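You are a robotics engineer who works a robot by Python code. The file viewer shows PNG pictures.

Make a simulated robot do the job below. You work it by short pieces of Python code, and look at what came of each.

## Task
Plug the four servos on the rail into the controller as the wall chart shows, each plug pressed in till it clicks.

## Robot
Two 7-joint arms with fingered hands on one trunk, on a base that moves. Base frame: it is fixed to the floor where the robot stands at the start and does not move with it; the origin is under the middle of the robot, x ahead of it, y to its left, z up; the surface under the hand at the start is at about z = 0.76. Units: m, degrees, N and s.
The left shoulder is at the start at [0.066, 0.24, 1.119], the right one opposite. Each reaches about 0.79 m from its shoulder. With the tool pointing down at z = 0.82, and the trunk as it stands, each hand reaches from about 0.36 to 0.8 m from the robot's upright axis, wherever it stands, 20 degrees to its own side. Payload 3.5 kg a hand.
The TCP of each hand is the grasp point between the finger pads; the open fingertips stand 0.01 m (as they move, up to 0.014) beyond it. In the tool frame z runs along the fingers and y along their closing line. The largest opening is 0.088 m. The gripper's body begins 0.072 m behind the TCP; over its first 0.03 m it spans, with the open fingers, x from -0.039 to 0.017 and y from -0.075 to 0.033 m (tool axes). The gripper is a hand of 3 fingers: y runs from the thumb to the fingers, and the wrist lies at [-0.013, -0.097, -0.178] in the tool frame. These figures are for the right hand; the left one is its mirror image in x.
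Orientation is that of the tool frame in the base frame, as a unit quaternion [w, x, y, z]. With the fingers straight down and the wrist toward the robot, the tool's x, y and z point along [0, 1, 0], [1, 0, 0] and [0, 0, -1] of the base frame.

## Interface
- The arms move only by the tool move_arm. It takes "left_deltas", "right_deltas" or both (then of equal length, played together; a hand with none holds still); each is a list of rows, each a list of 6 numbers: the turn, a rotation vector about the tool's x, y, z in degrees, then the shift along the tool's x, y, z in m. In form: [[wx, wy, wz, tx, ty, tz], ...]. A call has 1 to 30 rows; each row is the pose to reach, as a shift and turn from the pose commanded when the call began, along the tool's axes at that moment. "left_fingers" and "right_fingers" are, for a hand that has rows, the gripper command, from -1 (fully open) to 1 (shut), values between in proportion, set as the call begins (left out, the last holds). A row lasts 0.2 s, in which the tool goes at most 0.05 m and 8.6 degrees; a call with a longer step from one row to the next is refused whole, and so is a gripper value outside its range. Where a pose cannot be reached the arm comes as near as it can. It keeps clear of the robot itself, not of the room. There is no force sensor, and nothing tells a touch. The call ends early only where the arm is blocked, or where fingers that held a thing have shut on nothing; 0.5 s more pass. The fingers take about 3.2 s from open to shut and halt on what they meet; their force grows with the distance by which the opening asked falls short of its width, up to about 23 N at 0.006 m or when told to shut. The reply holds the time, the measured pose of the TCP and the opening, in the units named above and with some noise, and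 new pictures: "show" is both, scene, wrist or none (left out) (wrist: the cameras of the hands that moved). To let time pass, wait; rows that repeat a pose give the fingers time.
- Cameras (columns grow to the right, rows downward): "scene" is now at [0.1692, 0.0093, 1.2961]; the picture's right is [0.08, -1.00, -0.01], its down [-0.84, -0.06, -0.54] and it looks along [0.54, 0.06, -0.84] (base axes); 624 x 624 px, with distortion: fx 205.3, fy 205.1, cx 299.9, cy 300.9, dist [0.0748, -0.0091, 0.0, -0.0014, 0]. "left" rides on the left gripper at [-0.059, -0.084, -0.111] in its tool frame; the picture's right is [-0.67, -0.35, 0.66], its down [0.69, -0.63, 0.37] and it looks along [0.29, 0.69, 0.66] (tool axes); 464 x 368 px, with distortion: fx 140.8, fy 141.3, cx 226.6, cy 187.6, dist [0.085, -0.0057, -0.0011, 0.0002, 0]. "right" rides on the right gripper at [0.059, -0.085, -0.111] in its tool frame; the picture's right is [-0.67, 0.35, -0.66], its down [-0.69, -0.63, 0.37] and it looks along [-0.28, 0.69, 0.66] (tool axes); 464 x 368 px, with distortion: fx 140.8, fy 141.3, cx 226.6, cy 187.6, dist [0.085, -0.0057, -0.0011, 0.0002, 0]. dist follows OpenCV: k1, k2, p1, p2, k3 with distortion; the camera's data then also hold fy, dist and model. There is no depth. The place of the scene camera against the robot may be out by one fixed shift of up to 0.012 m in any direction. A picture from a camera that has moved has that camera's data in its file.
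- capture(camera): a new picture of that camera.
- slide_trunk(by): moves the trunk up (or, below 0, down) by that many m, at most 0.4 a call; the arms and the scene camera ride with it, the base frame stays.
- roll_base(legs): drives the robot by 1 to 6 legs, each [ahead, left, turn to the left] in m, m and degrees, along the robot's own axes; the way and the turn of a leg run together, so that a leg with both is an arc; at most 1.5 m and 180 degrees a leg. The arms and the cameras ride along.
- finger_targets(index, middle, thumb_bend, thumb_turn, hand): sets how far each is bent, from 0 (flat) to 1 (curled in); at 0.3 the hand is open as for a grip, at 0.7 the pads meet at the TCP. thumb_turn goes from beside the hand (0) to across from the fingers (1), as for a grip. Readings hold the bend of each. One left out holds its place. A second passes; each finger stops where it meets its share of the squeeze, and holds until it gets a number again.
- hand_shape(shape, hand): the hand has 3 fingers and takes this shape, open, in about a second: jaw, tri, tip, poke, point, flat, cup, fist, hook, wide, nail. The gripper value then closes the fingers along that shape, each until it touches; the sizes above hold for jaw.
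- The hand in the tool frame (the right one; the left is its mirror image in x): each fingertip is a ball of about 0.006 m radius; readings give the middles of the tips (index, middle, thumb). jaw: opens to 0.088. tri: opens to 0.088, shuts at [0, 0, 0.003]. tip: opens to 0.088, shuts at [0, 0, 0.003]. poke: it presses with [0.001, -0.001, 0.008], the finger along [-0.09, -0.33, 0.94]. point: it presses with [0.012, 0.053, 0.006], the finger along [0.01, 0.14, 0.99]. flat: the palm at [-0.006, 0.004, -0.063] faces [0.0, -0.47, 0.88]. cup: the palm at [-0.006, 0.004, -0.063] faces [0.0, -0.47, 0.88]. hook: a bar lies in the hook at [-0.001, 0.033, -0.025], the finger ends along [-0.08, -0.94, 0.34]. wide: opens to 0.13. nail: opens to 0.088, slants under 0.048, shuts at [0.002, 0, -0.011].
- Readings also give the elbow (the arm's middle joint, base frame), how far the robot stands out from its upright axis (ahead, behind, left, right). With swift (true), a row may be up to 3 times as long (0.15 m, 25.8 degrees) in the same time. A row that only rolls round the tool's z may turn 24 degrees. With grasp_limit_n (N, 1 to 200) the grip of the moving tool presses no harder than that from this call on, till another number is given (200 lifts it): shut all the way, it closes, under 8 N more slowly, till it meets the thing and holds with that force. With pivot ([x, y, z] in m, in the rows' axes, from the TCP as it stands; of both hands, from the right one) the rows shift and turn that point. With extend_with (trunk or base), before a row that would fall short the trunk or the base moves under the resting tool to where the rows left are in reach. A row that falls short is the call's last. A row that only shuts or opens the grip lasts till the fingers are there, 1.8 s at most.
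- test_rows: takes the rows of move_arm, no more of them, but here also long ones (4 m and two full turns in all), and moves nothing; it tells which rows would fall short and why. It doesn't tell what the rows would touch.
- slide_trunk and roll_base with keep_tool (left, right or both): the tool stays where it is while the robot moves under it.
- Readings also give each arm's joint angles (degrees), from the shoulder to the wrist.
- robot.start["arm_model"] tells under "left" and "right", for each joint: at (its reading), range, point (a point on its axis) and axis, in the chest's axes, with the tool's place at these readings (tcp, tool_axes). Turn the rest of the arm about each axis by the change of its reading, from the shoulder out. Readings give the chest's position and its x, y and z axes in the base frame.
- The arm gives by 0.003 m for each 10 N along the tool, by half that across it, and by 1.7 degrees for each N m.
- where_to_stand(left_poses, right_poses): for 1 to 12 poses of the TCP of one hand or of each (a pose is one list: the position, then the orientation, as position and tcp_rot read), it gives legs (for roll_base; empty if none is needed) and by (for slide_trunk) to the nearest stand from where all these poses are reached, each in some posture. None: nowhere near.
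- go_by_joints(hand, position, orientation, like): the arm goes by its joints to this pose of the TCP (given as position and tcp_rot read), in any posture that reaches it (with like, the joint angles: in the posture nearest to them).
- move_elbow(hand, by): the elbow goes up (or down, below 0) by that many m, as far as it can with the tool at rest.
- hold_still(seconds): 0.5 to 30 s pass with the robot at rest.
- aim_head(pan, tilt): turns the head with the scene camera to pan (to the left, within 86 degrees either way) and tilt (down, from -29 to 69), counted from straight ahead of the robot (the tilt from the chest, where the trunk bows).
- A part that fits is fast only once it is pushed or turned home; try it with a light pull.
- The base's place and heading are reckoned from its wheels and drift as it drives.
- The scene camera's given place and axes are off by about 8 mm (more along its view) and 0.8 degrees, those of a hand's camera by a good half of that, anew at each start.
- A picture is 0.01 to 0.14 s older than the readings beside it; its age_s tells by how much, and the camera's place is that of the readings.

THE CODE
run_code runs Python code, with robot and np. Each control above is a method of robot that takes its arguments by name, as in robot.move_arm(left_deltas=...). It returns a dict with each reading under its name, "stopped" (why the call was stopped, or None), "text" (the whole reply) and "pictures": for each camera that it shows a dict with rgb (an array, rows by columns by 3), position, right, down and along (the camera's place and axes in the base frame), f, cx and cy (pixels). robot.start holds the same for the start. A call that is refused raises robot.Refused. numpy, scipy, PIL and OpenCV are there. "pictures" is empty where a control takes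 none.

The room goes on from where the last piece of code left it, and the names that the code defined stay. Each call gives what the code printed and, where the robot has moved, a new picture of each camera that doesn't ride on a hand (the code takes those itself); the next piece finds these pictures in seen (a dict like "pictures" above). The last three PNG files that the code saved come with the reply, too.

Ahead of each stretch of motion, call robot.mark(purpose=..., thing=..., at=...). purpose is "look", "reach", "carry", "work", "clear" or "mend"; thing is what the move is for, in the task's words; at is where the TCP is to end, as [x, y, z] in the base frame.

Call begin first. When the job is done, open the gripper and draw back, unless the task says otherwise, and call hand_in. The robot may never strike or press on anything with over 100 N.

Request:
begin()

```text
The code runs in /workdir/runs/start0.
clock: 0.0
left_position: [0.4322, 0.3594, 1.0517]
left_tcp_rot: [0.0, 0.708, 0.707, 0.0]
left_finger_gap: 0.0876
left_shape: jaw
left_bend: [0.3, 0.3, 0.3, 0.97]
left_fingertips: [[-0.0054, 0.0498, 0.0015], [0.0088, 0.0501, 0.0037], [-0.0004, -0.0501, 0.001]]
left_joint angles: [16.1, 92.2, 17.4, 126.3, 109.4, -95.2, 70.8]
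left_elbow: [0.116, 0.5373, 1.1402]
right_position: [0.4981, -0.073, 1.0309]
right_tcp_rot: [-0.001, 0.708, 0.706, 0.0]
right_finger_gap: 0.0874
right_shape: jaw
right_bend: [0.3, 0.3, 0.3, 0.97]
right_fingertips: [[0.0051, 0.0493, 0.0017], [-0.0087, 0.0501, 0.0033], [0.0006, -0.0504, 0.0006]]
right_joint angles: [127.0, 56.0, -101.4, 117.6, -126.8, 78.5, -108.6]
right_elbow: [0.315, -0.3488, 1.2959]
trunk travel left (down, up): [-0.203, 0.252]
robot x, y, heading: [-0.0016, 0.0043, 0.4]
stands out: [0.561, 0.23, 0.604, 0.414]
chest position: [0.0235, 0.001, 1.1238]
chest axes: [[0.9854, -0.0002, -0.1704], [0.0, 1.0, -0.0011], [0.1704, 0.0011, 0.9854]]
head pan, tilt: [4.8, 47.6]
at 0 s; pictures: scene
```

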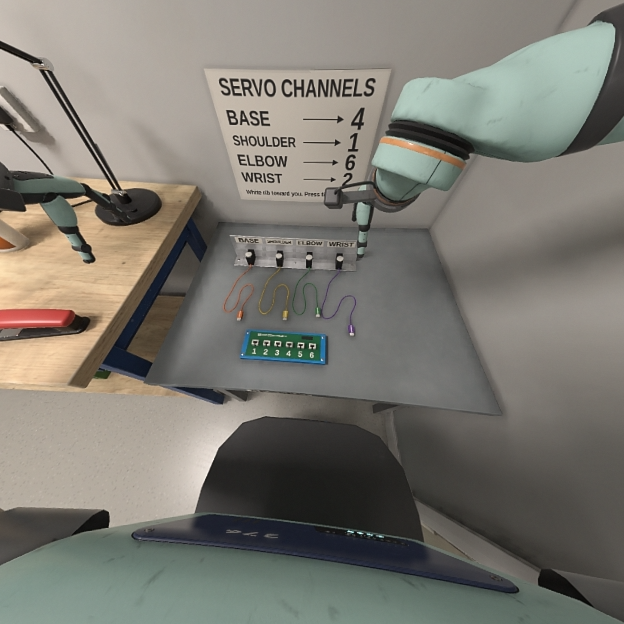

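```python
from PIL import Image
import cv2, json
print(robot.start.keys())
def cap(c):
    r=robot.capture(camera=c); return r['pictures'][c]
S=cap('scene'); R=cap('right'); L=cap('left')
print({k:v for k,v in S.items() if k!='rgb'})
print({k:v for k,v in R.items() if k!='rgb'})
def crop(p,box,s,name):
    im=Image.fromarray(p['rgb'] if isinstance(p,dict) else p).crop(box)
    im=im.resize((int(im.width*s),int(im.height*s)),Image.BICUBIC); im.save(name)
crop(S,(210,220,390,380),6,'a.png')
crop(S,(190,55,410,215),5,'b.png')
crop(R,(0,0,464,368),2.5,'c.png')
print(robot.start['arm_model'])
```

```text
dict_keys(['stopped', 'text', 'clock', 'left_position', 'left_tcp_rot', 'left_finger_gap', 'left_shape', 'left_bend', 'left_fingertips', 'left_joint angles', 'left_elbow', 'right_position', 'right_tcp_rot', 'right_finger_gap', 'right_shape', 'right_bend', 'right_fingertips', 'right_joint angles', 'right_elbow', 'trunk travel left (down, up)', 'robot x, y, heading', 'stands out', 'chest position', 'chest axes', 'head pan, tilt', 'pictures', 'arm_model'])
{'position': array([0.1692, 0.0093, 1.2961]), 'right': array([ 0.0821, -0.9965, -0.0131]), 'down': array([-0.8404, -0.0621, -0.5384]), 'along': array([ 0.5357,  0.0552, -0.8426]), 'f': 205.3, 'cx': 299.9, 'cy': 300.9, 'fy': 205.1, 'dist': array([ 0.0748, -0.0091,  0.    , -0.0014,  0.    ]), 'model': 'radial', 'age_s': 0.044}
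{'position': array([ 0.4135, -0.014 ,  1.1415]), 'right': array([ 0.3494, -0.6708,  0.6543]), 'down': array([-0.6315, -0.6844, -0.3644]), 'along': array([ 0.6921, -0.286 , -0.6627]), 'f': 140.8, 'cx': 226.6, 'cy': 187.6, 'fy': 141.3, 'dist': array([ 0.085 , -0.0057, -0.0011,  0.0002,  0.    ]), 'model': 'radial', 'age_s': 0.013}
{'left': {'at': [16.08, 92.23, 17.39, 126.31, 109.44, -95.16, 70.76], 'range': [[-66.0, 170.0], [-23.0, 147.0], [-147.0, 147.0], [2.0, 144.0], [-164.0, 164.0], [-164.0, 164.0], [-172.0, 172.0]], 'point': [[0.0365, 0.1718, 0.001], [0.042, 0.239, 0.0018], [0.0485, 0.3289, 0.0063], [0.0876, 0.5364, 0.0325], [0.1613, 0.4978, 0.0802], [0.2839, 0.3695, 0.1595], [0.3242, 0.3695, 0.122]], 'axis': [[0.001, -0.955, -0.2965], [0.9601, -0.0819, 0.2672], [-0.0711, -0.9962, -0.0498], [0.545, 0.003, -0.8385], [-0.631, 0.6599, -0.4078], [-0.9235, -0.2843, -0.2575], [-0.7314, -0.0012, 0.6819]], 'slides': [False, False, False, False, False, False, False], 'tcp': [0.4102, 0.3571, 0.0012], 'tool_axes': [[0.0005, 1.0, 0.0024], [0.9848, -0.0009, 0.1737], [0.1737, 0.0022, -0.9848]]}, 'right': {'at': [126.98, 56.0, -101.42, 117.57, -126.76, 78.5, -108.64], 'range': [[-66.0, 170.0], [-23.0, 147.0], [-147.0, 147.0], [2.0, 144.0], [-164.0, 164.0], [-164.0, 164.0], [-172.0, 172.0]], 'point': [[0.0366, -0.1742, 0.0006], [0.0524, -0.2322, 0.0311], [0.1085, -0.2739, 0.0884], [0.257, -0.3481, 0.2215], [0.3042, -0.2656, 0.2088], [0.3534, -0.0876, 0.1481], [0.3936, -0.0875, 0.1105]], 'axis': [[-0.0007, -0.9557, 0.2945], [0.6038, -0.2351, -0.7616], [0.6207, -0.4609, 0.6343], [-0.4928, 0.4, 0.7728], [0.2533, 0.9156, -0.3123], [-0.1954, 0.2797, -0.94], [0.7301, 0.0015, -0.6834]], 'slides': [False, False, False, False, False, False, False], 'tcp': [0.4794, -0.0745, -0.0104], 'tool_axes':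 [[0.0007, 1.0, 0.0029], [0.9851, -0.0012, 0.1718], [0.1718, 0.0028, -0.9851]]}}
at 0 s; pictures: a.png, b.png, c.png
```

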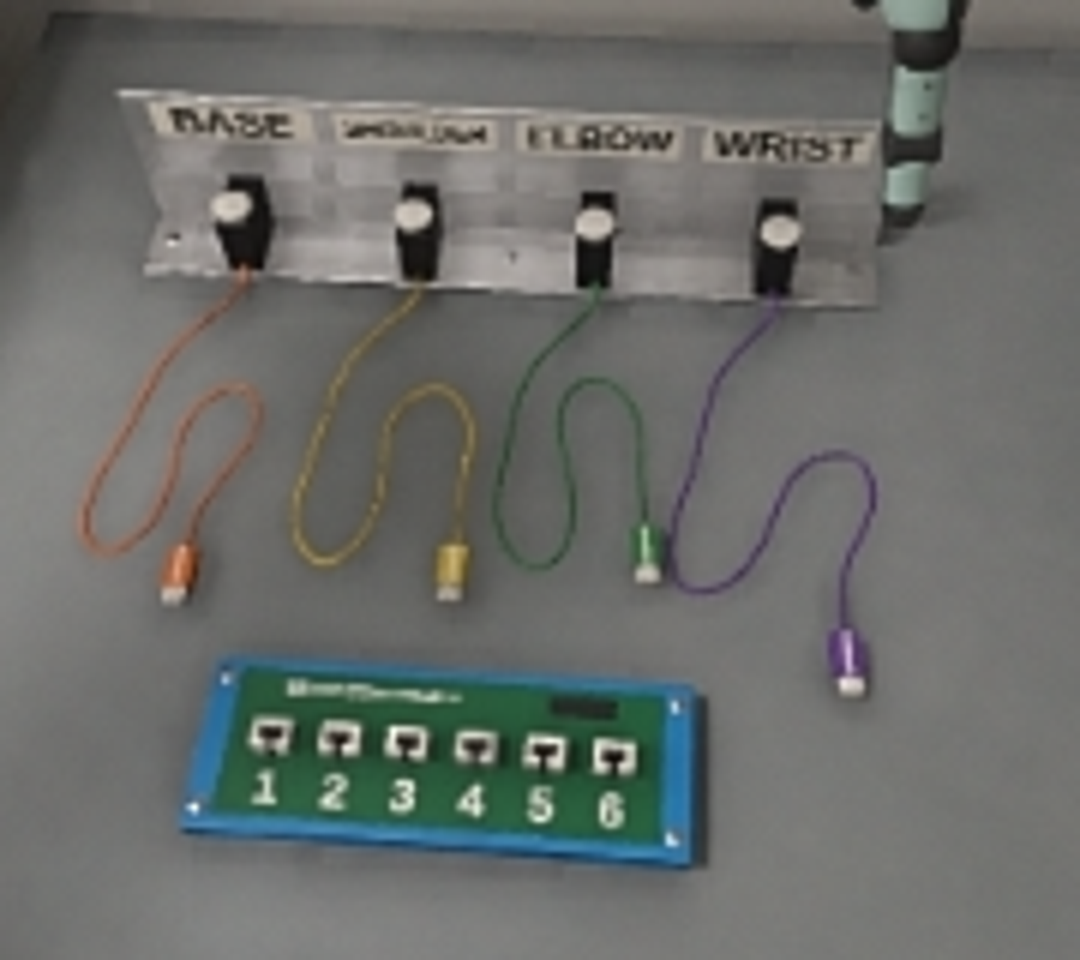

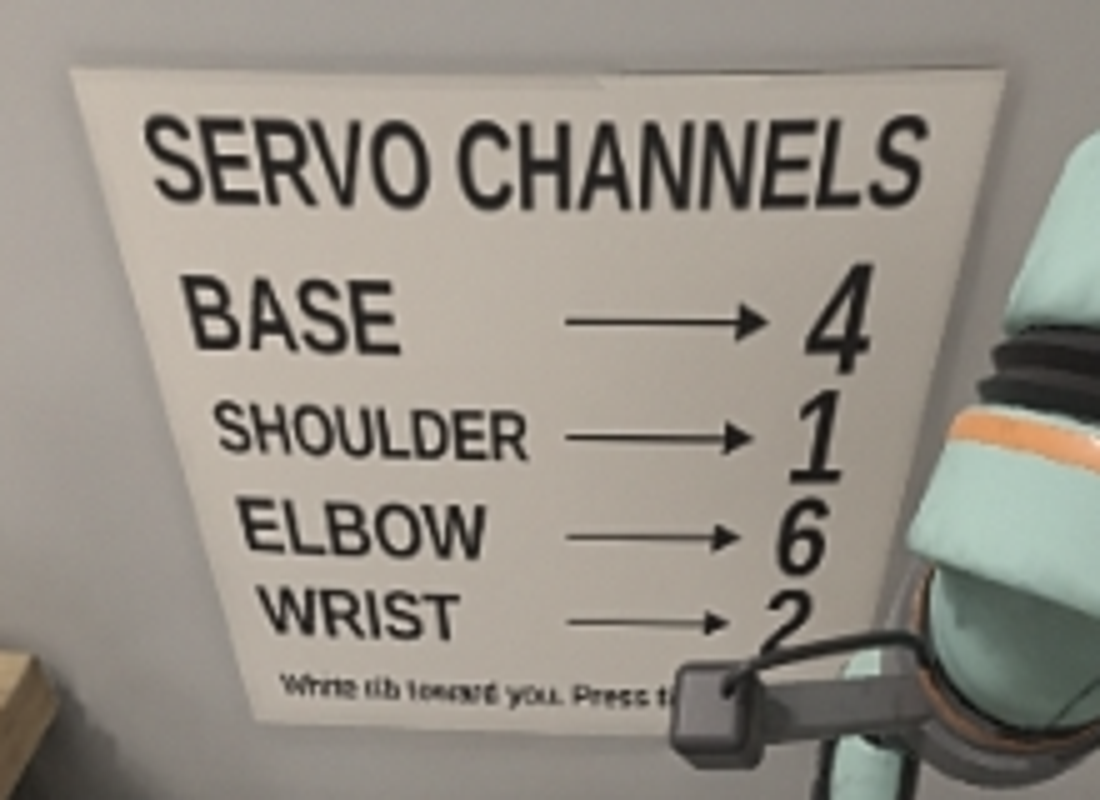

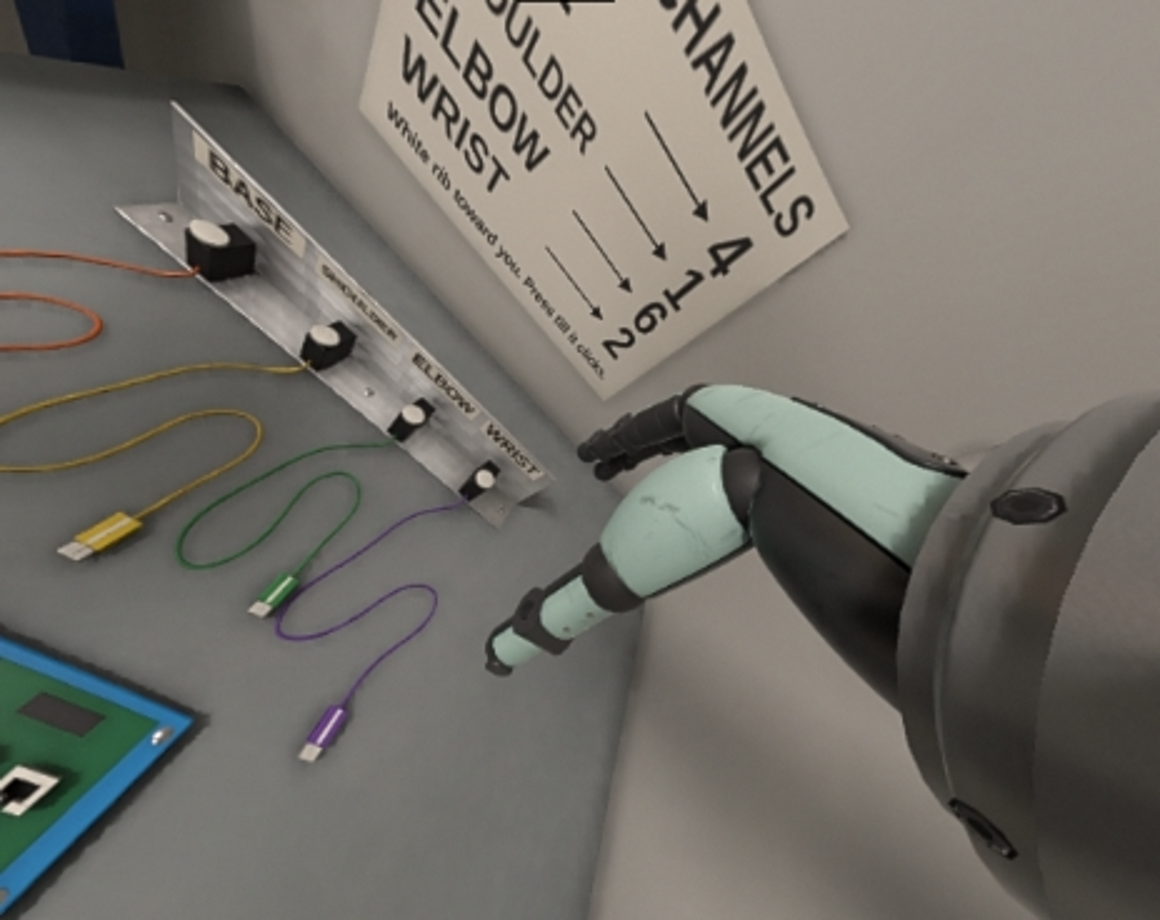

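```python
from scipy.spatial.transform import Rotation as Rot
np.set_printoptions(precision=4,suppress=True)
def capn(c,n=6):
    ps=[cap(c) for _ in range(n)]
    p=dict(ps[-1]); p['rgb']=np.clip(np.mean([q['rgb'].astype(float) for q in ps],0)+.5,0,255).astype(np.uint8)
    for k in ('position','right','down','along'): p[k]=np.mean([q[k] for q in ps],0)
    return p
def Kof(p): return np.array([[p['f'],0,p['cx']],[0,p['fy'],p['cy']],[0,0,1.]])
def Rof(p): return np.array([p['right'],p['down'],p['along']]).T
def ray(p,uv):
    n=cv2.undistortPointsIter(np.array([[uv]],float),Kof(p),np.array(p['dist'],float),None,None,(3,100,1e-9))[0,0]
    d=Rof(p)@np.array([n[0],n[1],1]); return d/np.linalg.norm(d)
def onz(p,uv,z):
    d=ray(p,uv); return p['position']+d*(z-p['position'][2])/d[2]
def proj(p,X):
    X=np.atleast_2d(X); c=(X-p['position'])@Rof(p)
    return cv2.projectPoints(c.astype(float),np.zeros(3),np.zeros(3),Kof(p),np.array(p['dist'],float))[0][:,0]
def tri(obs):
    A=np.zeros((3,3));b=np.zeros(3)
    for p,uv in obs:
        d=ray(p,uv);M=np.eye(3)-np.outer(d,d);A+=M;b+=M@p['position']
    X=np.linalg.solve(A,b)
    return X,[np.linalg.norm(np.cross(X-p['position'],ray(p,uv))).round(4) for p,uv in obs]
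S0=capn('scene');R0=capn('right');L0=capn('left')
crop(S0,(230,300,365,372),9,'a.png')
crop(R0,(0,190,160,368),6,'b.png')
crop(L0,(0,0,464,368),2.5,'c.png')
```

```text
at 0 s; pictures: a.png, b.png, c.png
```

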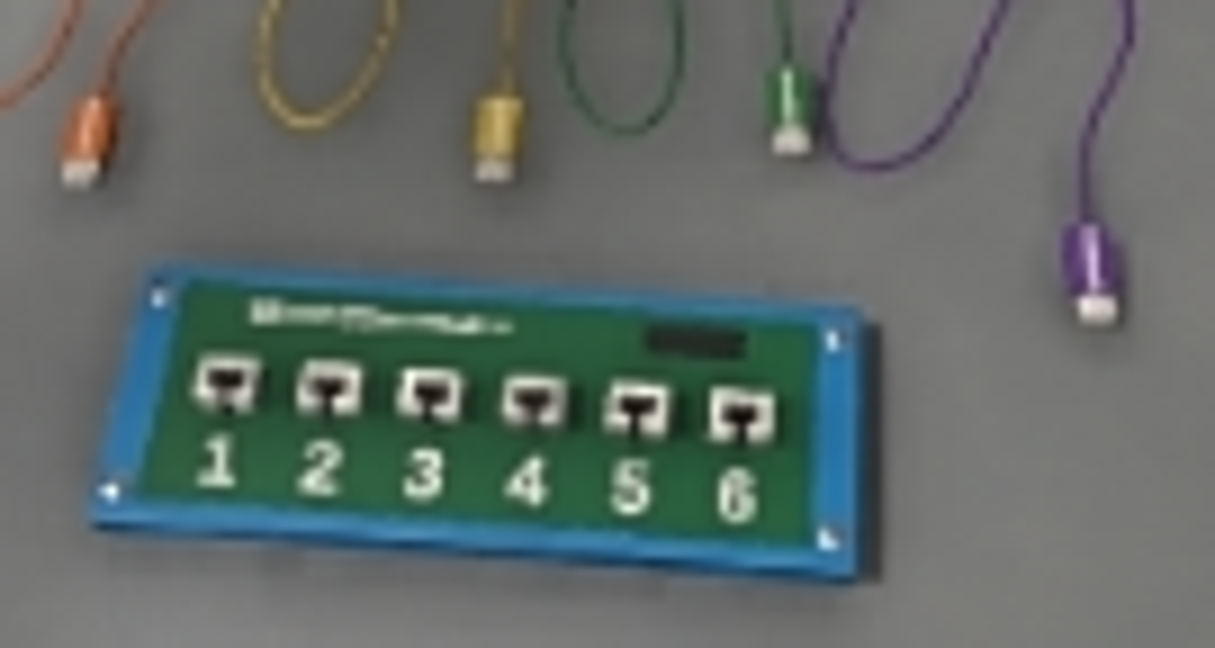

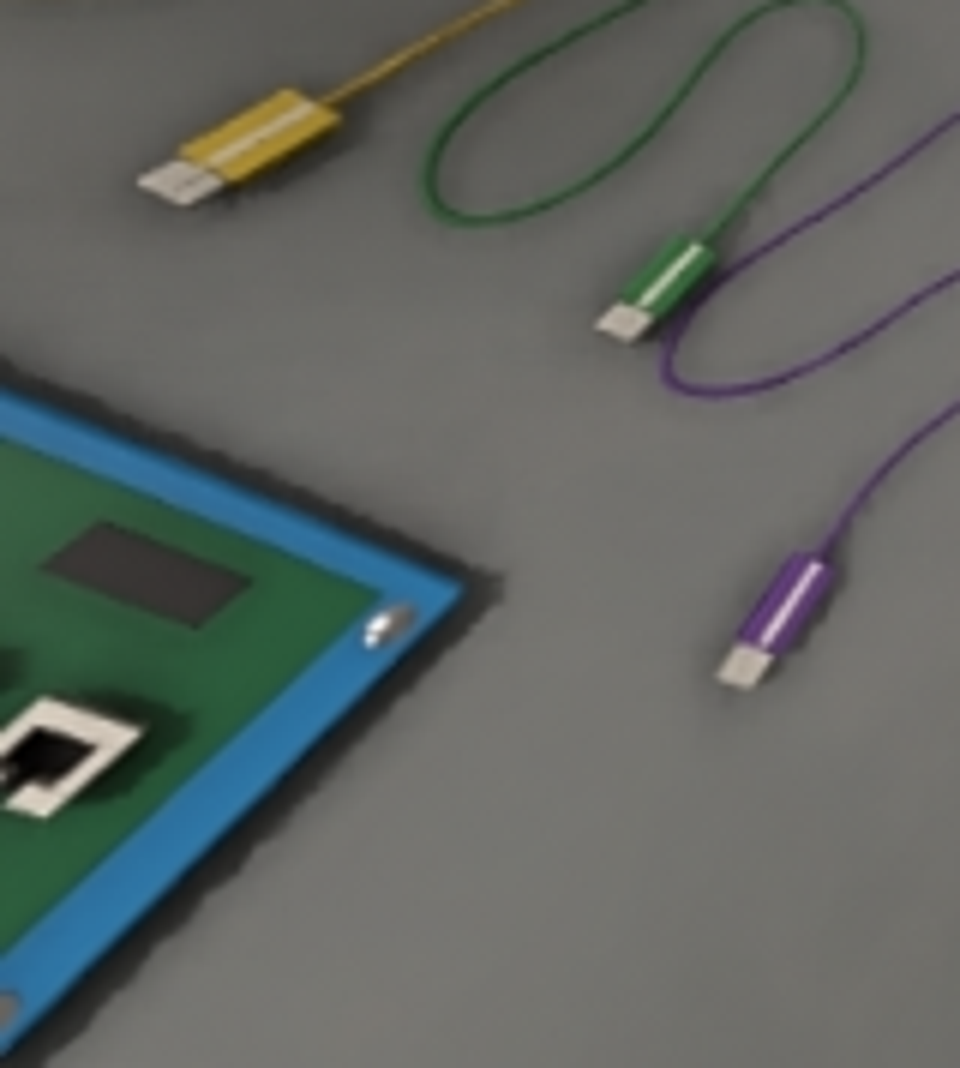

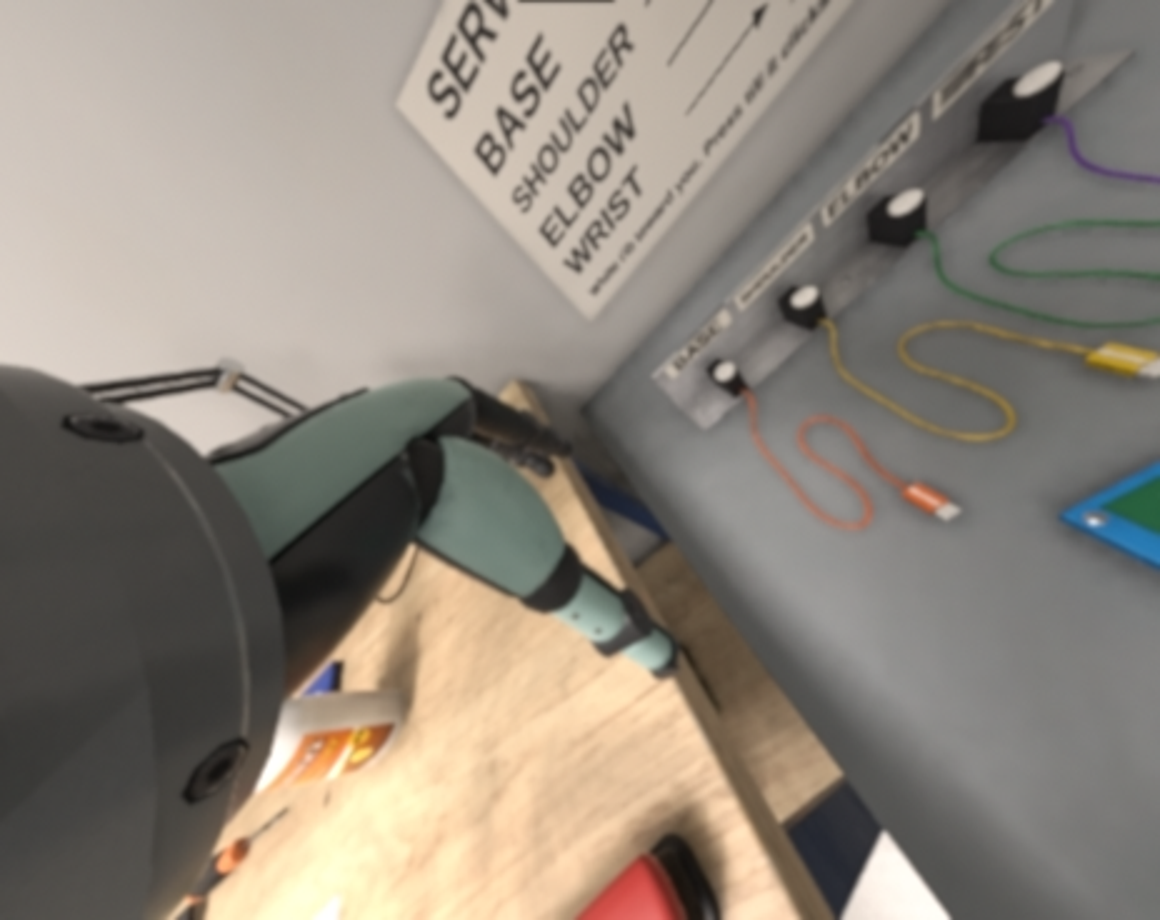

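```python
def cp(box,s): return lambda u,v:(box[0]+u/s-.5,box[1]+v/s-.5)
s9=cp((230,300),9); r6=cp((0,190),6); f25=cp((0,0),2.5); s6=cp((210,220),6); s5=cp((190,55),5)
pts={
'yel nose':[(S0,s9(494,167)),(R0,r6(182,183))],
'yel back':[(S0,s9(502,95)),(R0,r6(315,103)),(L0,f25(1090,352))],
'grn nose':[(S0,s9(791,139)),(R0,r6(624,322))],
'grn back':[(S0,s9(789,66)),(R0,r6(700,243))],
'pur nose':[(S0,s9(1098,309)),(R0,r6(745,666))],
'pur back':[(S0,s9(1089,227)),(R0,r6(820,560))],
'org nose':[(S0,s9(80,172)),(L0,f25(947,511))],
'org back':[(S0,s9(97,97)),(L0,f25(909,490))],
'sock6':[(S0,s9(742,415)),(R0,r6(45,758))],
'board fr':[(S0,s9(864,309)),(R0,r6(466,586))],
'screw fr':[(S0,s9(836,341)),(R0,r6(388,626))],
'screw fl':[(S0,s9(162,293)),(L0,f25(1094,518))],
'horn base':[(S0,s6(232,207)),(R0,f25(208,233)),(L0,f25(723,371))],
'horn sh':[(S0,s6(413,214)),(R0,f25(323,336)),(L0,f25(804,298))],
'horn el':[(S0,s6(595,223)),(R0,f25(413,414)),(L0,f25(905,202))],
'horn wr':[(S0,s6(781,230)),(R0,f25(485,479)),(L0,f25(1038,79))],
'rail tl':[(S0,s6(119,92)),(R0,f25(172,101)),(L0,f25(652,374))],
'rail tr':[(S0,s6(880,122)),(R0,f25(553,478))],
'chart bl':[(S0,s5(255,721)),(R0,f25(359,105)),(L0,f25(591,320))],
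'chart tl':[(S0,s5(70,67)),(L0,f25(396,104))],
'chart tr':[(S0,s5(1006,67)),(R0,f25(848,231))],
}
for k,o in pts.items(): print(k,*tri(o), onz(S0,o[0][1],0.768))
```

```text
yel nose [0.4438 0.0845 0.7664] [np.float64(0.0004), np.float64(0.0004)] [0.4428 0.0839 0.768 ]
yel back [0.4654 0.0826 0.7776] [np.float64(0.0013), np.float64(0.0033), np.float64(0.0025)] [0.4696 0.0845 0.768 ]
grn nose [ 0.4617 -0.0109  0.7653] [np.float64(0.0002), np.float64(0.0002)] [ 0.4602 -0.011   0.768 ]
grn back [ 0.4881 -0.0089  0.7675] [np.float64(0.0005), np.float64(0.0005)] [ 0.4877 -0.0094  0.768 ]
pur nose [ 0.4098 -0.1068  0.7648] [np.float64(0.0001), np.float64(0.0001)] [ 0.4084 -0.1062  0.768 ]
pur back [ 0.4363 -0.1052  0.7674] [np.float64(0.0001), np.float64(0.0001)] [ 0.436 -0.105  0.768]
org nose [0.426  0.2112 0.7795] [np.float64(0.0003), np.float64(0.0003)] [0.4314 0.2158 0.768 ]
org back [0.4512 0.2122 0.7808] [np.float64(0.0008), np.float64(0.0008)] [0.4591 0.2171 0.768 ]
sock6 [0.3609 0.0008 0.7821] [np.float64(0.0004), np.float64(0.0004)] [0.366  0.0002 0.768 ]
board fr [ 0.4015 -0.0341  0.7708] [np.float64(0.0011), np.float64(0.0011)] [ 0.4027 -0.0354  0.768 ]
screw fr [ 0.3909 -0.0268  0.7696] [np.float64(0.0001), np.float64(0.0001)] [ 0.3916 -0.0271  0.768 ]
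screw fl [0.3847 0.1746 0.7856] [np.float64(0.0003), np.float64(0.0003)] [0.3919 0.1804 0.768 ]
horn base [0.6438 0.2205 0.8163] [np.float64(0.0027), np.float64(0.0025), np.float64(0.0012)] [0.6887 0.2434 0.768 ]
horn sh [0.6419 0.1229 0.8175] [np.float64(0.0012), np.float64(0.0024), np.float64(0.0027)] [0.6914 0.1359 0.768 ]
horn el [0.6411 0.0259 0.8198] [np.float64(0.0007), np.float64(0.0033), np.float64(0.0029)] [0.6918 0.0282 0.768 ]
horn wr [ 0.6407 -0.071   0.8202] [np.float64(0.0005), np.float64(0.0036), np.float64(0.0041)] [ 0.6932 -0.08    0.768 ]
rail tl [0.6772 0.2756 0.8609] [np.float64(0.0035), np.float64(0.0024), np.float64(0.0014)] [0.7817 0.3348 0.768 ]
rail tr [ 0.6552 -0.1116  0.8841] [np.float64(0.0032), np.float64(0.0032)] [ 0.7878 -0.1419  0.768 ]
chart bl [0.8481 0.2756 0.8721] [np.float64(0.0035), np.float64(0.0034), np.float64(0.0022)] [1.013 0.345 0.768]
chart tl [0.8442 0.2774 1.1607] [np.float64(0.0028), np.float64(0.0028)] [2.8539 1.0795 0.768 ]
chart tr [ 0.8748 -0.1328  1.159 ] [np.float64(0.0017), np.float64(0.0017)] [ 2.8977 -0.5338  0.768 ]
at 0 s; pictures: none, as the robot has not moved
```

```python
for uv in [(145,381),(502,415),(430,229),(218,222),(300,396)]: print(uv,onz(S0,uv,0.76))
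for uv in [(415,505),(470,548),(520,580)]: print('floor',uv,onz(S0,uv,0.0))
for u,v in [(228,382),(330,388),(431,394),(534,401),(637,408),(742,415)]: print(onz(S0,s9(u,v),0.783))
im=np.clip(S0['rgb'].astype(float)*1.5,0,255).astype(np.uint8)
crop(im,(312,0,624,624),2,'a.png')
crop(R0,(180,140,330,290),7,'b.png')
def q_of(Rm):
    q=Rot.from_matrix(Rm).as_quat(); return [q[3],q[0],q[1],q[2]]
def R_of(q): return Rot.from_quat([q[1],q[2],q[3],q[0]]).as_matrix()
def Ry(d): return Rot.from_euler('y',d,degrees=True).as_matrix()
def Rz(d): return Rot.from_euler('z',d,degrees=True).as_matrix()
def Rx(d): return Rot.from_euler('x',d,degrees=True).as_matrix()
RA=np.array([[-1,0,0],[0,1,0],[0,0,-1.]]).T
RB=np.array([[1,0,0],[0,-1,0],[0,0,-1.]]).T
G=[[0.458,0.084,0.77],[0.476,-0.01,0.77],[0.447,0.216,0.77],[0.424,-0.105,0.77]]
I=[[0.36,0.15,0.80],[0.36,0.0,0.80],[0.36,0.06,0.80],[0.36,0.12,0.80]]
for nm,R_ in (('A',RA),('B',RB)):
  for a in (12,35,45):
    ps=[list(g)+q_of(Ry(a)@R_) for g in G]+[list(g)+q_of(Ry(a-90)@R_) for g in I]
    r=robot.where_to_stand(right_poses=[[float(x) for x in p] for p in ps]); print(nm,a,(Ry(a)@R_)[:,2],r['text'])
```

```text
(145, 381) [0.2538 0.3977 0.76  ]
(502, 415) [ 0.2516 -0.4138  0.76  ]
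(430, 229) [ 0.8686 -0.4207  0.76  ]
(218, 222) [0.8616 0.4037 0.76  ]
(300, 396) [0.244  0.0221 0.76  ]
floor (415, 505) [-0.0243 -0.4952  0.    ]
floor (470, 548) [-0.1199 -0.6781  0.    ]
floor (520, 580) [-0.1777 -0.828   0.    ]
[0.3593 0.1502 0.783 ]
[0.3596 0.1203 0.783 ]
[0.3599 0.0908 0.783 ]
[0.36   0.0607 0.783 ]
[0.3602 0.0308 0.783 ]
[0.3605 0.0004 0.783 ]
A 12 [-0.2079  0.     -0.9781] legs: [[0.075, 0.075, 0.0]]
by: 0.0
A 35 [-0.5736  0.     -0.8192] legs: [[0.0, 0.0, 30.0]]
by: 0.0
A 45 [-0.7071  0.     -0.7071] legs: [[0.0, 0.0, 60.0]]
by: 0.1
B 12 [-0.2079  0.     -0.9781] legs: [[0.0, 0.15, 0.0], [0.0, 0.0, 15.0]]
by: -0.1
B 35 [-0.5736  0.     -0.8192] legs: [[0.0, 0.225, 0.0], [0.0, 0.0, 30.0]]
by: 0.0
B 45 [-0.7071  0.     -0.7071] legs: [[0.0, 0.0, 60.0]]
by: 0.0
at 0 s; pictures: scene, a.png, b.png
```

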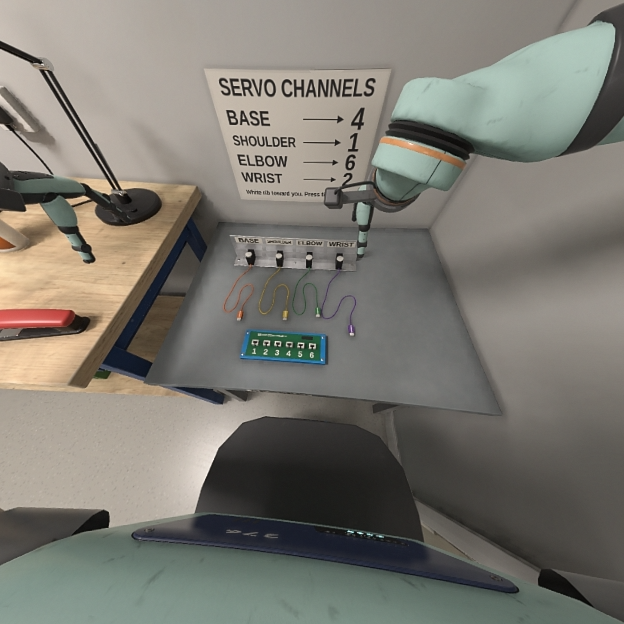

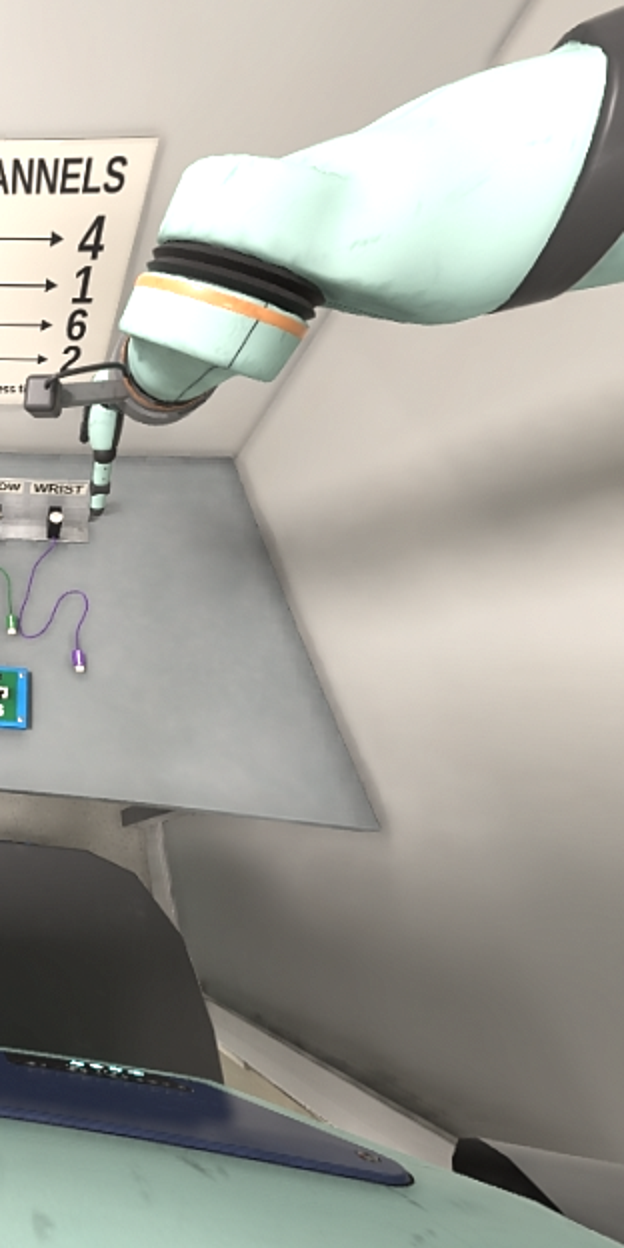

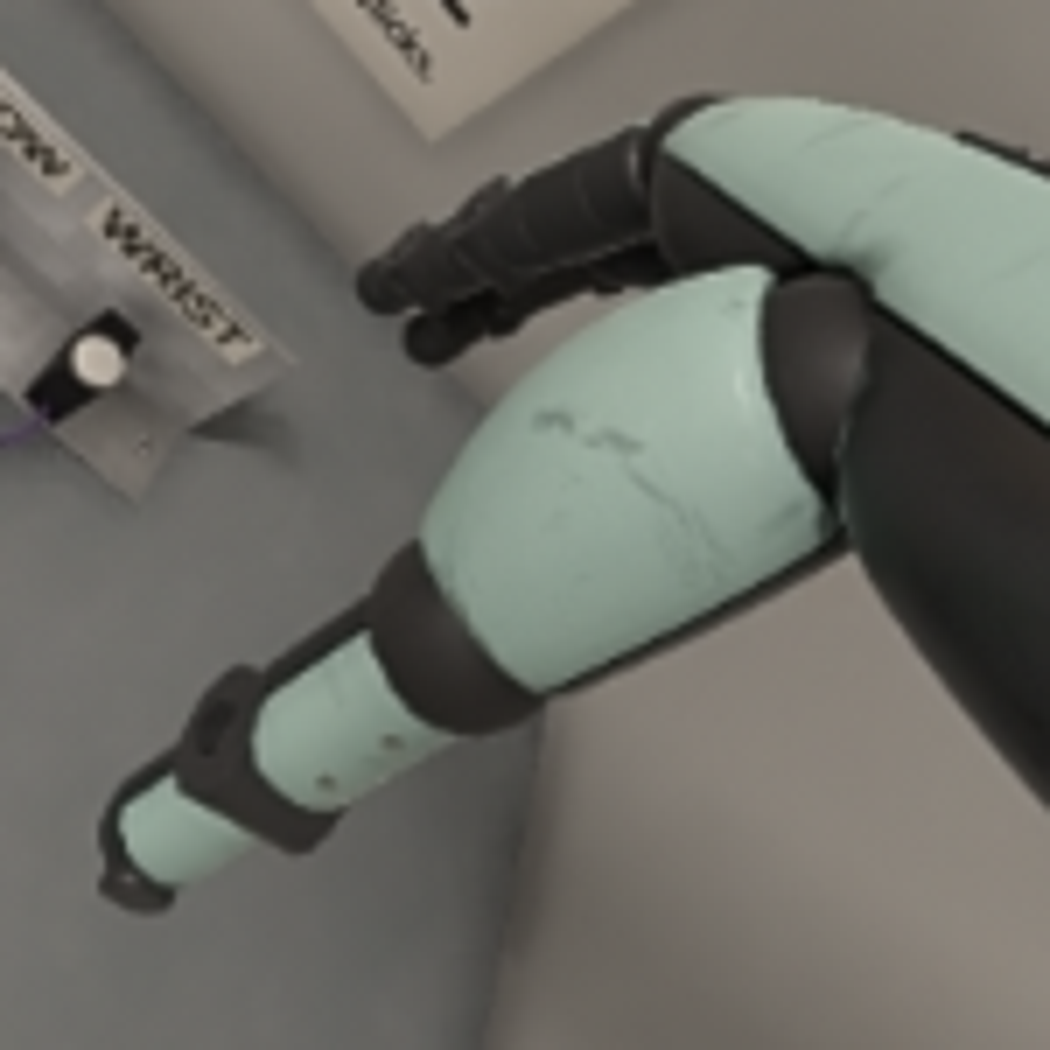

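```python
from scipy.optimize import least_squares
AM=robot.start['arm_model']
def fk(h,q):
    m=AM[h]; Rm=np.eye(3); t=np.zeros(3); P=[];Ax=[]
    for i in range(7):
        p=np.array(m['point'][i]); ax=np.array(m['axis'][i]); ax=ax/np.linalg.norm(ax)
        P.append(Rm@p+t);Ax.append(Rm@ax)
        Ri=cv2.Rodrigues(ax*np.radians(q[i]-m['at'][i]))[0]
        t=Rm@(p-Ri@p)+t; Rm=Rm@Ri
    return Rm@np.array(m['tcp'])+t, Rm@np.array(m['tool_axes']).T, np.array(P), np.array(Ax)
Cp=np.array(robot.start['chest position']); CR=np.array(robot.start['chest axes']).T
p,Rm,P,_=fk('right',AM['right']['at']); print(CR@p+Cp,CR@Rm,CR@P[3]+Cp)
def ik(h,pos,Rt,q0,Cp,CR,it=60):
    rg=np.array(AM[h]['range']); q=np.array(q0,float)
    pc=CR.T@(np.array(pos)-Cp); Rc=CR.T@Rt
    for _ in range(it):
        p,Rm,P,Ax=fk(h,q)
        e=np.r_[pc-p,0.3*cv2.Rodrigues(Rc@Rm.T)[0][:,0]]
        if np.linalg.norm(e)<3e-4: break
        J=np.r_[np.cross(Ax,p-P).T,0.3*Ax.T]
        dq=J.T@np.linalg.solve(J@J.T+1e-4*np.eye(6),e)
        bl=((q<=rg[:,0])&(dq<0))|((q>=rg[:,1])&(dq>0))
        if bl.any():
            J[:,bl]=0; dq=J.T@np.linalg.solve(J@J.T+1e-4*np.eye(6),e)
        dq=np.degrees(dq); dq*=min(1,20/np.abs(dq).max())
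        q=np.clip(q+dq,rg[:,0],rg[:,1])
    return q,np.linalg.norm(e),(CR@P.T).T+Cp
rng=np.random.default_rng(0)
def sols(h,pos,Rt,Cp,CR,n=25):
    rg=np.array(AM[h]['range']);out=[]
    for _ in range(n):
        q,e,P=ik(h,pos,Rt,rng.uniform(rg[:,0],rg[:,1]),Cp,CR)
        if e<1e-3: out.append((q,P))
    return out
np.set_printoptions(linewidth=160)
for h,R_,sh in (('left',RB,[0,0,0]),('left',RB,[-0.1,0,0]),('right',RA,[-0.05,0.25,0])):
  for a in (35,):
    for nm,g,Rt in (('G',G[0],Ry(a)@R_),('Gpur',G[3],Ry(a)@R_),('I',I[1],Ry(a-90)@R_)):
        ss=sols(h,g,Rt,Cp+sh,CR)
        print(h,sh,nm,len(ss))
        for q,P in sorted(ss,key=lambda s:(np.sign(s[0][5]),s[1][3][2]))[::3]: print('   ',q.round(),P[3].round(2))
# bench things
print(tri([(S0,(80,322)),(L0,f25(680,845))]), tri([(S0,(199,186)),(L0,f25(516,380))]))
```

```text
[ 0.4941 -0.0736  1.0319] [[ 0.0012  1.      0.0014]
 [ 1.     -0.0012  0.0017]
 [ 0.0016  0.0014 -1.    ]] [ 0.3145 -0.3469  1.2987]
left [0, 0, 0] G 14
    [  50.    1.   10.   58.  119. -164.   17.] [0.28 0.21 0.91]
    [  52.   16.  -18.   58.  124. -131.   -1.] [0.3  0.27 0.92]
    [ 100.  -11.  145.   58.  -45. -120.  -68.] [0.35 0.11 1.08]
    [  97.   28. -135.   58. -148.  -77.  -63.] [0.38 0.26 1.11]
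    [ 79. -21.  94.  59.  62. 163.   7.] [0.31 0.09 1.  ]
code5:26: RuntimeWarning: divide by zero encountered in scalar divide
  dq=np.degrees(dq); dq*=min(1,20/np.abs(dq).max())
left [0, 0, 0] Gpur 11
    [  59.  -21.   17.   46.   73. -130.   -7.] [0.27 0.1  0.94]
    [  95.    7. -121.   47. -161.  -67.  -47.] [0.37 0.16 1.07]
    [ 59. -22.  20.  46. 156. 130.  78.] [0.27 0.09 0.94]
    [ 102.   -0. -144.   46.   13.   71.   83.] [0.36 0.12 1.1 ]
left [0, 0, 0] I 13
    [ 10.  23. -51. 131.  10. -61. -28.] [0.08 0.34 0.83]
    [ -25.  -23.  -28.  129.   34.  -68. -101.] [-0.06  0.11  0.88]
    [ -1.  13. -42. 130. 164.  60.  99.] [0.03 0.29 0.82]
    [ 39.  39. -77. 132. 143.  71. 158.] [0.23 0.38 0.9 ]
    [ 54.  40. -91. 132. 138.  77. 172.] [0.29 0.37 0.95]
left [-0.1, 0, 0] G 0
left [-0.1, 0, 0] Gpur 0
left [-0.1, 0, 0] I 6
    [ 14.   9. -32. 116.  29. -60. -54.] [0.01 0.27 0.82]
    [ 42.  37. -63. 118. 164.  55. 151.] [0.14 0.37 0.91]
right [-0.05, 0.25, 0] G 15
    [  65.   11.   21.   28.   98. -151.  -13.] [0.29 0.   0.97]
    [ 64.  13.  13.  28. 164. 148.  46.] [ 0.29 -0.    0.97]
    [  70.   28.  -59.   28. -104.  118.   69.] [ 0.3  -0.04  1.01]
    [ 74.  29. -78.  28. -83. 112.  69.] [ 0.31 -0.04  1.02]
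    [  84.   28. -120.   28.  -40.  106.   64.] [ 0.32 -0.03  1.05]
right [-0.05, 0.25, 0] Gpur 0
right [-0.05, 0.25, 0] I 13
    [ -3.  -1.  22. 127.  88. -96. -94.] [-0.03  0.    0.82]
    [ -3.  67. -22. 127.  57. -18. -65.] [ 0.   -0.26  0.99]
    [  -7.   11.   14.  127. -141.   81.   41.] [-0.05 -0.06  0.83]
    [  18.   84.  -52.  128.  134.   14. -148.] [ 0.07 -0.28  1.07]
    [  92.   78. -143.  127.   96.   52. -115.] [ 0.2  -0.23  1.16]
(array([0.3372, 0.4657, 0.9066]), [np.float64(0.0059), np.float64(0.0059)]) (array([0.862 , 0.4177, 0.897 ]), [np.float64(0.0012), np.float64(0.0012)])
at 0 s; pictures: none, as the robot has not moved
```

```python
def rows_to(p0,R0_,poses):
    out=[]
    for p,Rm in poses:
        out.append([float(x) for x in np.r_[np.degrees(Rot.from_matrix(R0_.T@Rm).as_rotvec()),R0_.T@(np.array(p)-p0)]])
    return out
pL=np.array(robot.start['left_position']);RL=R_of(robot.start['left_tcp_rot'])
# left tool: pinch line thumb->index = (-0.19,0.98,0)
for tw in (0,11):
  for a in (30,35,40,45):
    Rg=Ry(a)@RB@Rz(-tw); Ri=Ry(-90)@Rg
    ps=[list(g)+q_of(Rg) for g in G]+[list(g)+q_of(Ri) for g in I]
    r=robot.where_to_stand(left_poses=[[float(x) for x in p] for p in ps]); print(tw,a,r['text'].replace('\n',' '))
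    print('   ',[robot.where_to_stand(left_poses=[[float(x) for x in p]])['text'].replace('\n',' ') for p in ps])
a=40;Rg=Ry(a)@RB@Rz(-11); Ri=Ry(-90)@Rg
print(Rg@np.array([-0.19,0.98,0]))
up=np.array([0,0,0.06])
r=robot.test_rows(left_deltas=rows_to(pL,RL,[(G[0]+up,Rg),(G[0],Rg),(G[0]+up,Rg),(I[0]+up,Ri),(I[0],Ri)]))
print(r)
```

```text
0 30 legs: [[0.075, -0.075, 0.0]] by: 0.0
    ['legs: [] by: -0.1', 'legs: [[0.075, 0.0, 0.0]] by: -0.1', 'legs: [] by: -0.1', 'legs: [[0.075, -0.075, 0.0]] by: 0.0', 'legs: [] by: 0.0', 'legs: [] by: 0.0', 'legs: [] by: 0.0', 'legs: [] by: 0.0']
0 35 legs: [[0.0, 0.0, -15.0]] by: 0.0
    ['legs: [] by: -0.1', 'legs: [[0.075, 0.0, 0.0]] by: -0.1', 'legs: [] by: -0.1', 'legs: [[0.0, -0.075, 0.0]] by: -0.1', 'legs: [] by: 0.0', 'legs: [] by: 0.0', 'legs: [] by: 0.0', 'legs: [] by: 0.0']
0 40 legs: [[0.075, 0.0, 0.0], [0.0, 0.0, -90.0]] by: 0.0
    ['legs: [] by: -0.2', 'legs: [[0.075, 0.0, 0.0]] by: -0.1', 'legs: [] by: -0.2', 'legs: [[0.075, 0.0, 0.0]] by: -0.1', 'legs: [] by: 0.0', 'legs: [] by: 0.0', 'legs: [] by: 0.0', 'legs: [] by: 0.0']
0 45 legs: [[0.075, 0.0, 0.0], [0.0, 0.0, -90.0]] by: 0.0
    ['legs: [] by: -0.2', 'legs: [[0.075, 0.0, 0.0]] by: -0.1', 'legs: [] by: -0.2', 'legs: [[0.075, 0.0, 0.0]] by: -0.1', 'legs: [] by: 0.0', 'legs: [] by: 0.0', 'legs: [] by: 0.0', 'legs: [] by: 0.0']
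11 30 legs: [[0.075, -0.075, 0.0]] by: 0.0
    ['legs: [] by: -0.1', 'legs: [[0.075, -0.075, 0.0]] by: 0.0', 'legs: [] by: -0.1', 'legs: [[0.075, -0.075, 0.0]] by: 0.0', 'legs: [] by: 0.0', 'legs: [] by: 0.0', 'legs: [] by: 0.0', 'legs: [] by: 0.0']
11 35 legs: [[0.075, -0.075, 0.0]] by: 0.0
    ['legs: [] by: -0.1', 'legs: [[0.075, 0.0, 0.0]] by: -0.1', 'legs: [] by: -0.1', 'legs: [[0.075, -0.075, 0.0]] by: 0.0', 'legs: [] by: 0.0', 'legs: [] by: 0.0', 'legs: [] by: 0.0', 'legs: [] by: 0.0']
11 40 legs: [[0.0, 0.0, -15.0]] by: 0.0
    ['legs: [] by: -0.1', 'legs: [[0.075, 0.0, 0.0]] by: -0.1', 'legs: [] by: -0.1', 'legs: [[0.075, 0.0, 0.0]] by: -0.1', 'legs: [] by: 0.0', 'legs: [] by: 0.0', 'legs: [] by: 0.0', 'legs: [] by: 0.0']
11 45 legs: [[0.0, 0.0, -60.0]] by: 0.1
    ['legs: [] by: -0.2', 'legs: [[0.075, 0.0, 0.0]] by: -0.1', 'legs: [] by: -0.1', 'legs: [[0.075, 0.0, 0.0]] by: -0.1', 'legs: [] by: 0.0', 'legs: [] by: 0.0', 'legs: [] by: 0.0', 'legs: [] by: 0.0']
[ 0.0004 -0.9982 -0.0003]
{'stopped': None, 'text': 'left hand would fall short: row 4 (row 4: joint 4 at its end (1 is at the shoulder); short by 0.022 m and 17.0 degrees; another posture of the arm reaches the last pose; with extend_with the robot looks for a place from which the rows are in reach)\nleft fingertips at the last pose, as now bent (base frame): [[0.363, 0.1, 0.804], [0.372, 0.102, 0.814], [0.353, 0.199, 0.794]]', 'left hand would fall short': 'row 4 (row 4: joint 4 at its end (1 is at the shoulder); short by 0.022 m and 17.0 degrees; another posture of the arm reaches the last pose; with extend_with the robot looks for a place from which the rows are in reach)', 'left fingertips at the last pose, as now bent (base frame)': [[0.363, 0.1, 0.804], [0.372, 0.102, 0.814], [0.353, 0.199, 0.794]],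 'pictures': {}}
at 0 s; pictures: scene
```

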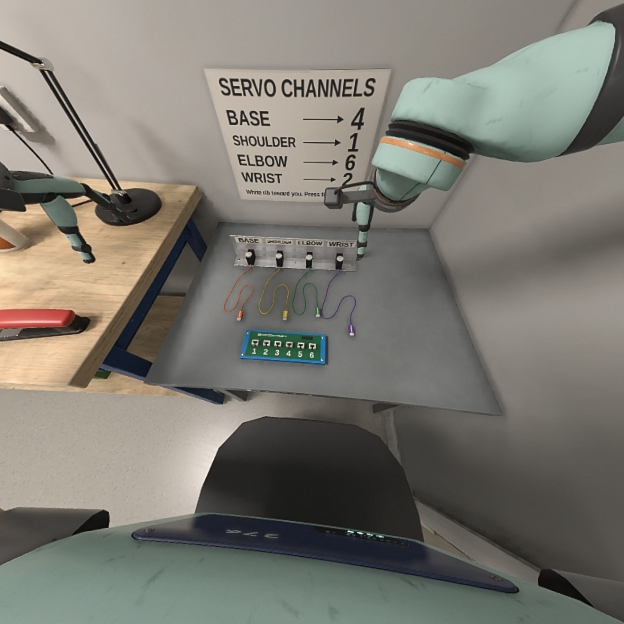

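```python
import time,re
def seq(a,idx,tw=11):
    Rg=Ry(a)@RB@Rz(-tw); Ri=Ry(-90)@Rg; Rm=Ry(-45)@Rg; out=[]
    for i in idx:
        g=np.array(G[i]);s=np.array(I[i]); m=(g+s)/2; m[2]=0.83
        out+=[(g+[0.02,0,0.04],Rg),(g,Rg),(m,Rm),(s+[0,0,0.025],Ri),(s,Ri),(s+[-0.02,0,0.03],Ri)]
    return out
def test(a,idx,dx=0,dy=0,hd=0,dz=0,tw=11):
    Q=Rz(-hd); ps=[(Q@(p-np.array([dx,dy,dz])),Q@Rm) for p,Rm in seq(a,idx,tw)]
    r=robot.test_rows(left_deltas=rows_to(pL,RL,ps))
    return r['text'].split('\n')[0][:170]
t=time.time()
for a in (35,40,45):
  for cfg in [(0,0,0,0),(0,0,0,0.05),(0.05,0,0,0.08),(0,0.08,0,0),(0,0.06,-15,0.0),(0,0.06,-15,0.06)]:
    print(a,cfg,test(a,[0,1,3],*cfg),round(time.time()-t))
```

```text
35 (0, 0, 0, 0) left hand would fall short: row 6, 7 (row 6: joint 4 at its end (1 is at the shoulder); short by 0.003 m and 0.0 degrees; another posture of the arm reaches the last pose 1
35 (0, 0, 0, 0.05) every row is in reach 1
35 (0.05, 0, 0, 0.08) every row is in reach 2
35 (0, 0.08, 0, 0) left hand would fall short: row 13, 14, 15 (row 13: the arm would meet the other arm; short by 0.053 m and 34.0 degrees; another posture of the arm reaches the last pose; 4
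35 (0, 0.06, -15, 0.0) left hand would fall short: row 4, 5, 6, 7, 16, 17, 18 (row 4: joint 4 at its end (1 is at the shoulder); short by 0.041 m and 33.0 degrees; the last pose is in reach wit 5
35 (0, 0.06, -15, 0.06) every row is in reach 6
40 (0, 0, 0, 0) left hand would fall short: row 6, 7, 18 (row 6: joint 4 at its end (1 is at the shoulder); short by 0.009 m and 0.0 degrees; the last pose is in reach with the trunk mov 6
40 (0, 0, 0, 0.05) every row is in reach 7
40 (0.05, 0, 0, 0.08) every row is in reach 7
40 (0, 0.08, 0, 0) left hand would fall short: row 7, 8, 13, 14, 15 (row 7: the arm is stretched; short by 0.005 m and 2.0 degrees; another posture of the arm reaches the last pose; with ex 8
40 (0, 0.06, -15, 0.0) left hand would fall short: row 4, 5, 6, 7, 16, 17, 18 (row 4: joint 4 at its end (1 is at the shoulder); short by 0.038 m and 30.0 degrees; the last pose is in reach wit 10
40 (0, 0.06, -15, 0.06) every row is in reach 10
45 (0, 0, 0, 0) left hand would fall short: row 6, 7, 18 (row 6: joint 4 at its end (1 is at the shoulder); short by 0.013 m and 0.0 degrees; the last pose is in reach with the trunk mov 11
45 (0, 0, 0, 0.05) left hand would fall short: row 7, 8, 14 (row 7: the arm is stretched; short by 0.006 m and 2.0 degrees; another posture of the arm reaches the last pose; with extend_wit 12
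45 (0.05, 0, 0, 0.08) every row is in reach 12
45 (0, 0.08, 0, 0) left hand would fall short: row 7, 8, 13, 14 (row 7: the arm is stretched; short by 0.01 m and 4.0 degrees; another posture of the arm reaches the last pose; with extend_ 14
45 (0, 0.06, -15, 0.0) left hand would fall short: row 4, 5, 6, 7, 16, 17, 18 (row 4: joint 4 at its end (1 is at the shoulder); short by 0.033 m and 27.0 degrees; the last pose is in reach wit 16
45 (0, 0.06, -15, 0.06) every row is in reach 16
at 0 s; pictures: scene
```

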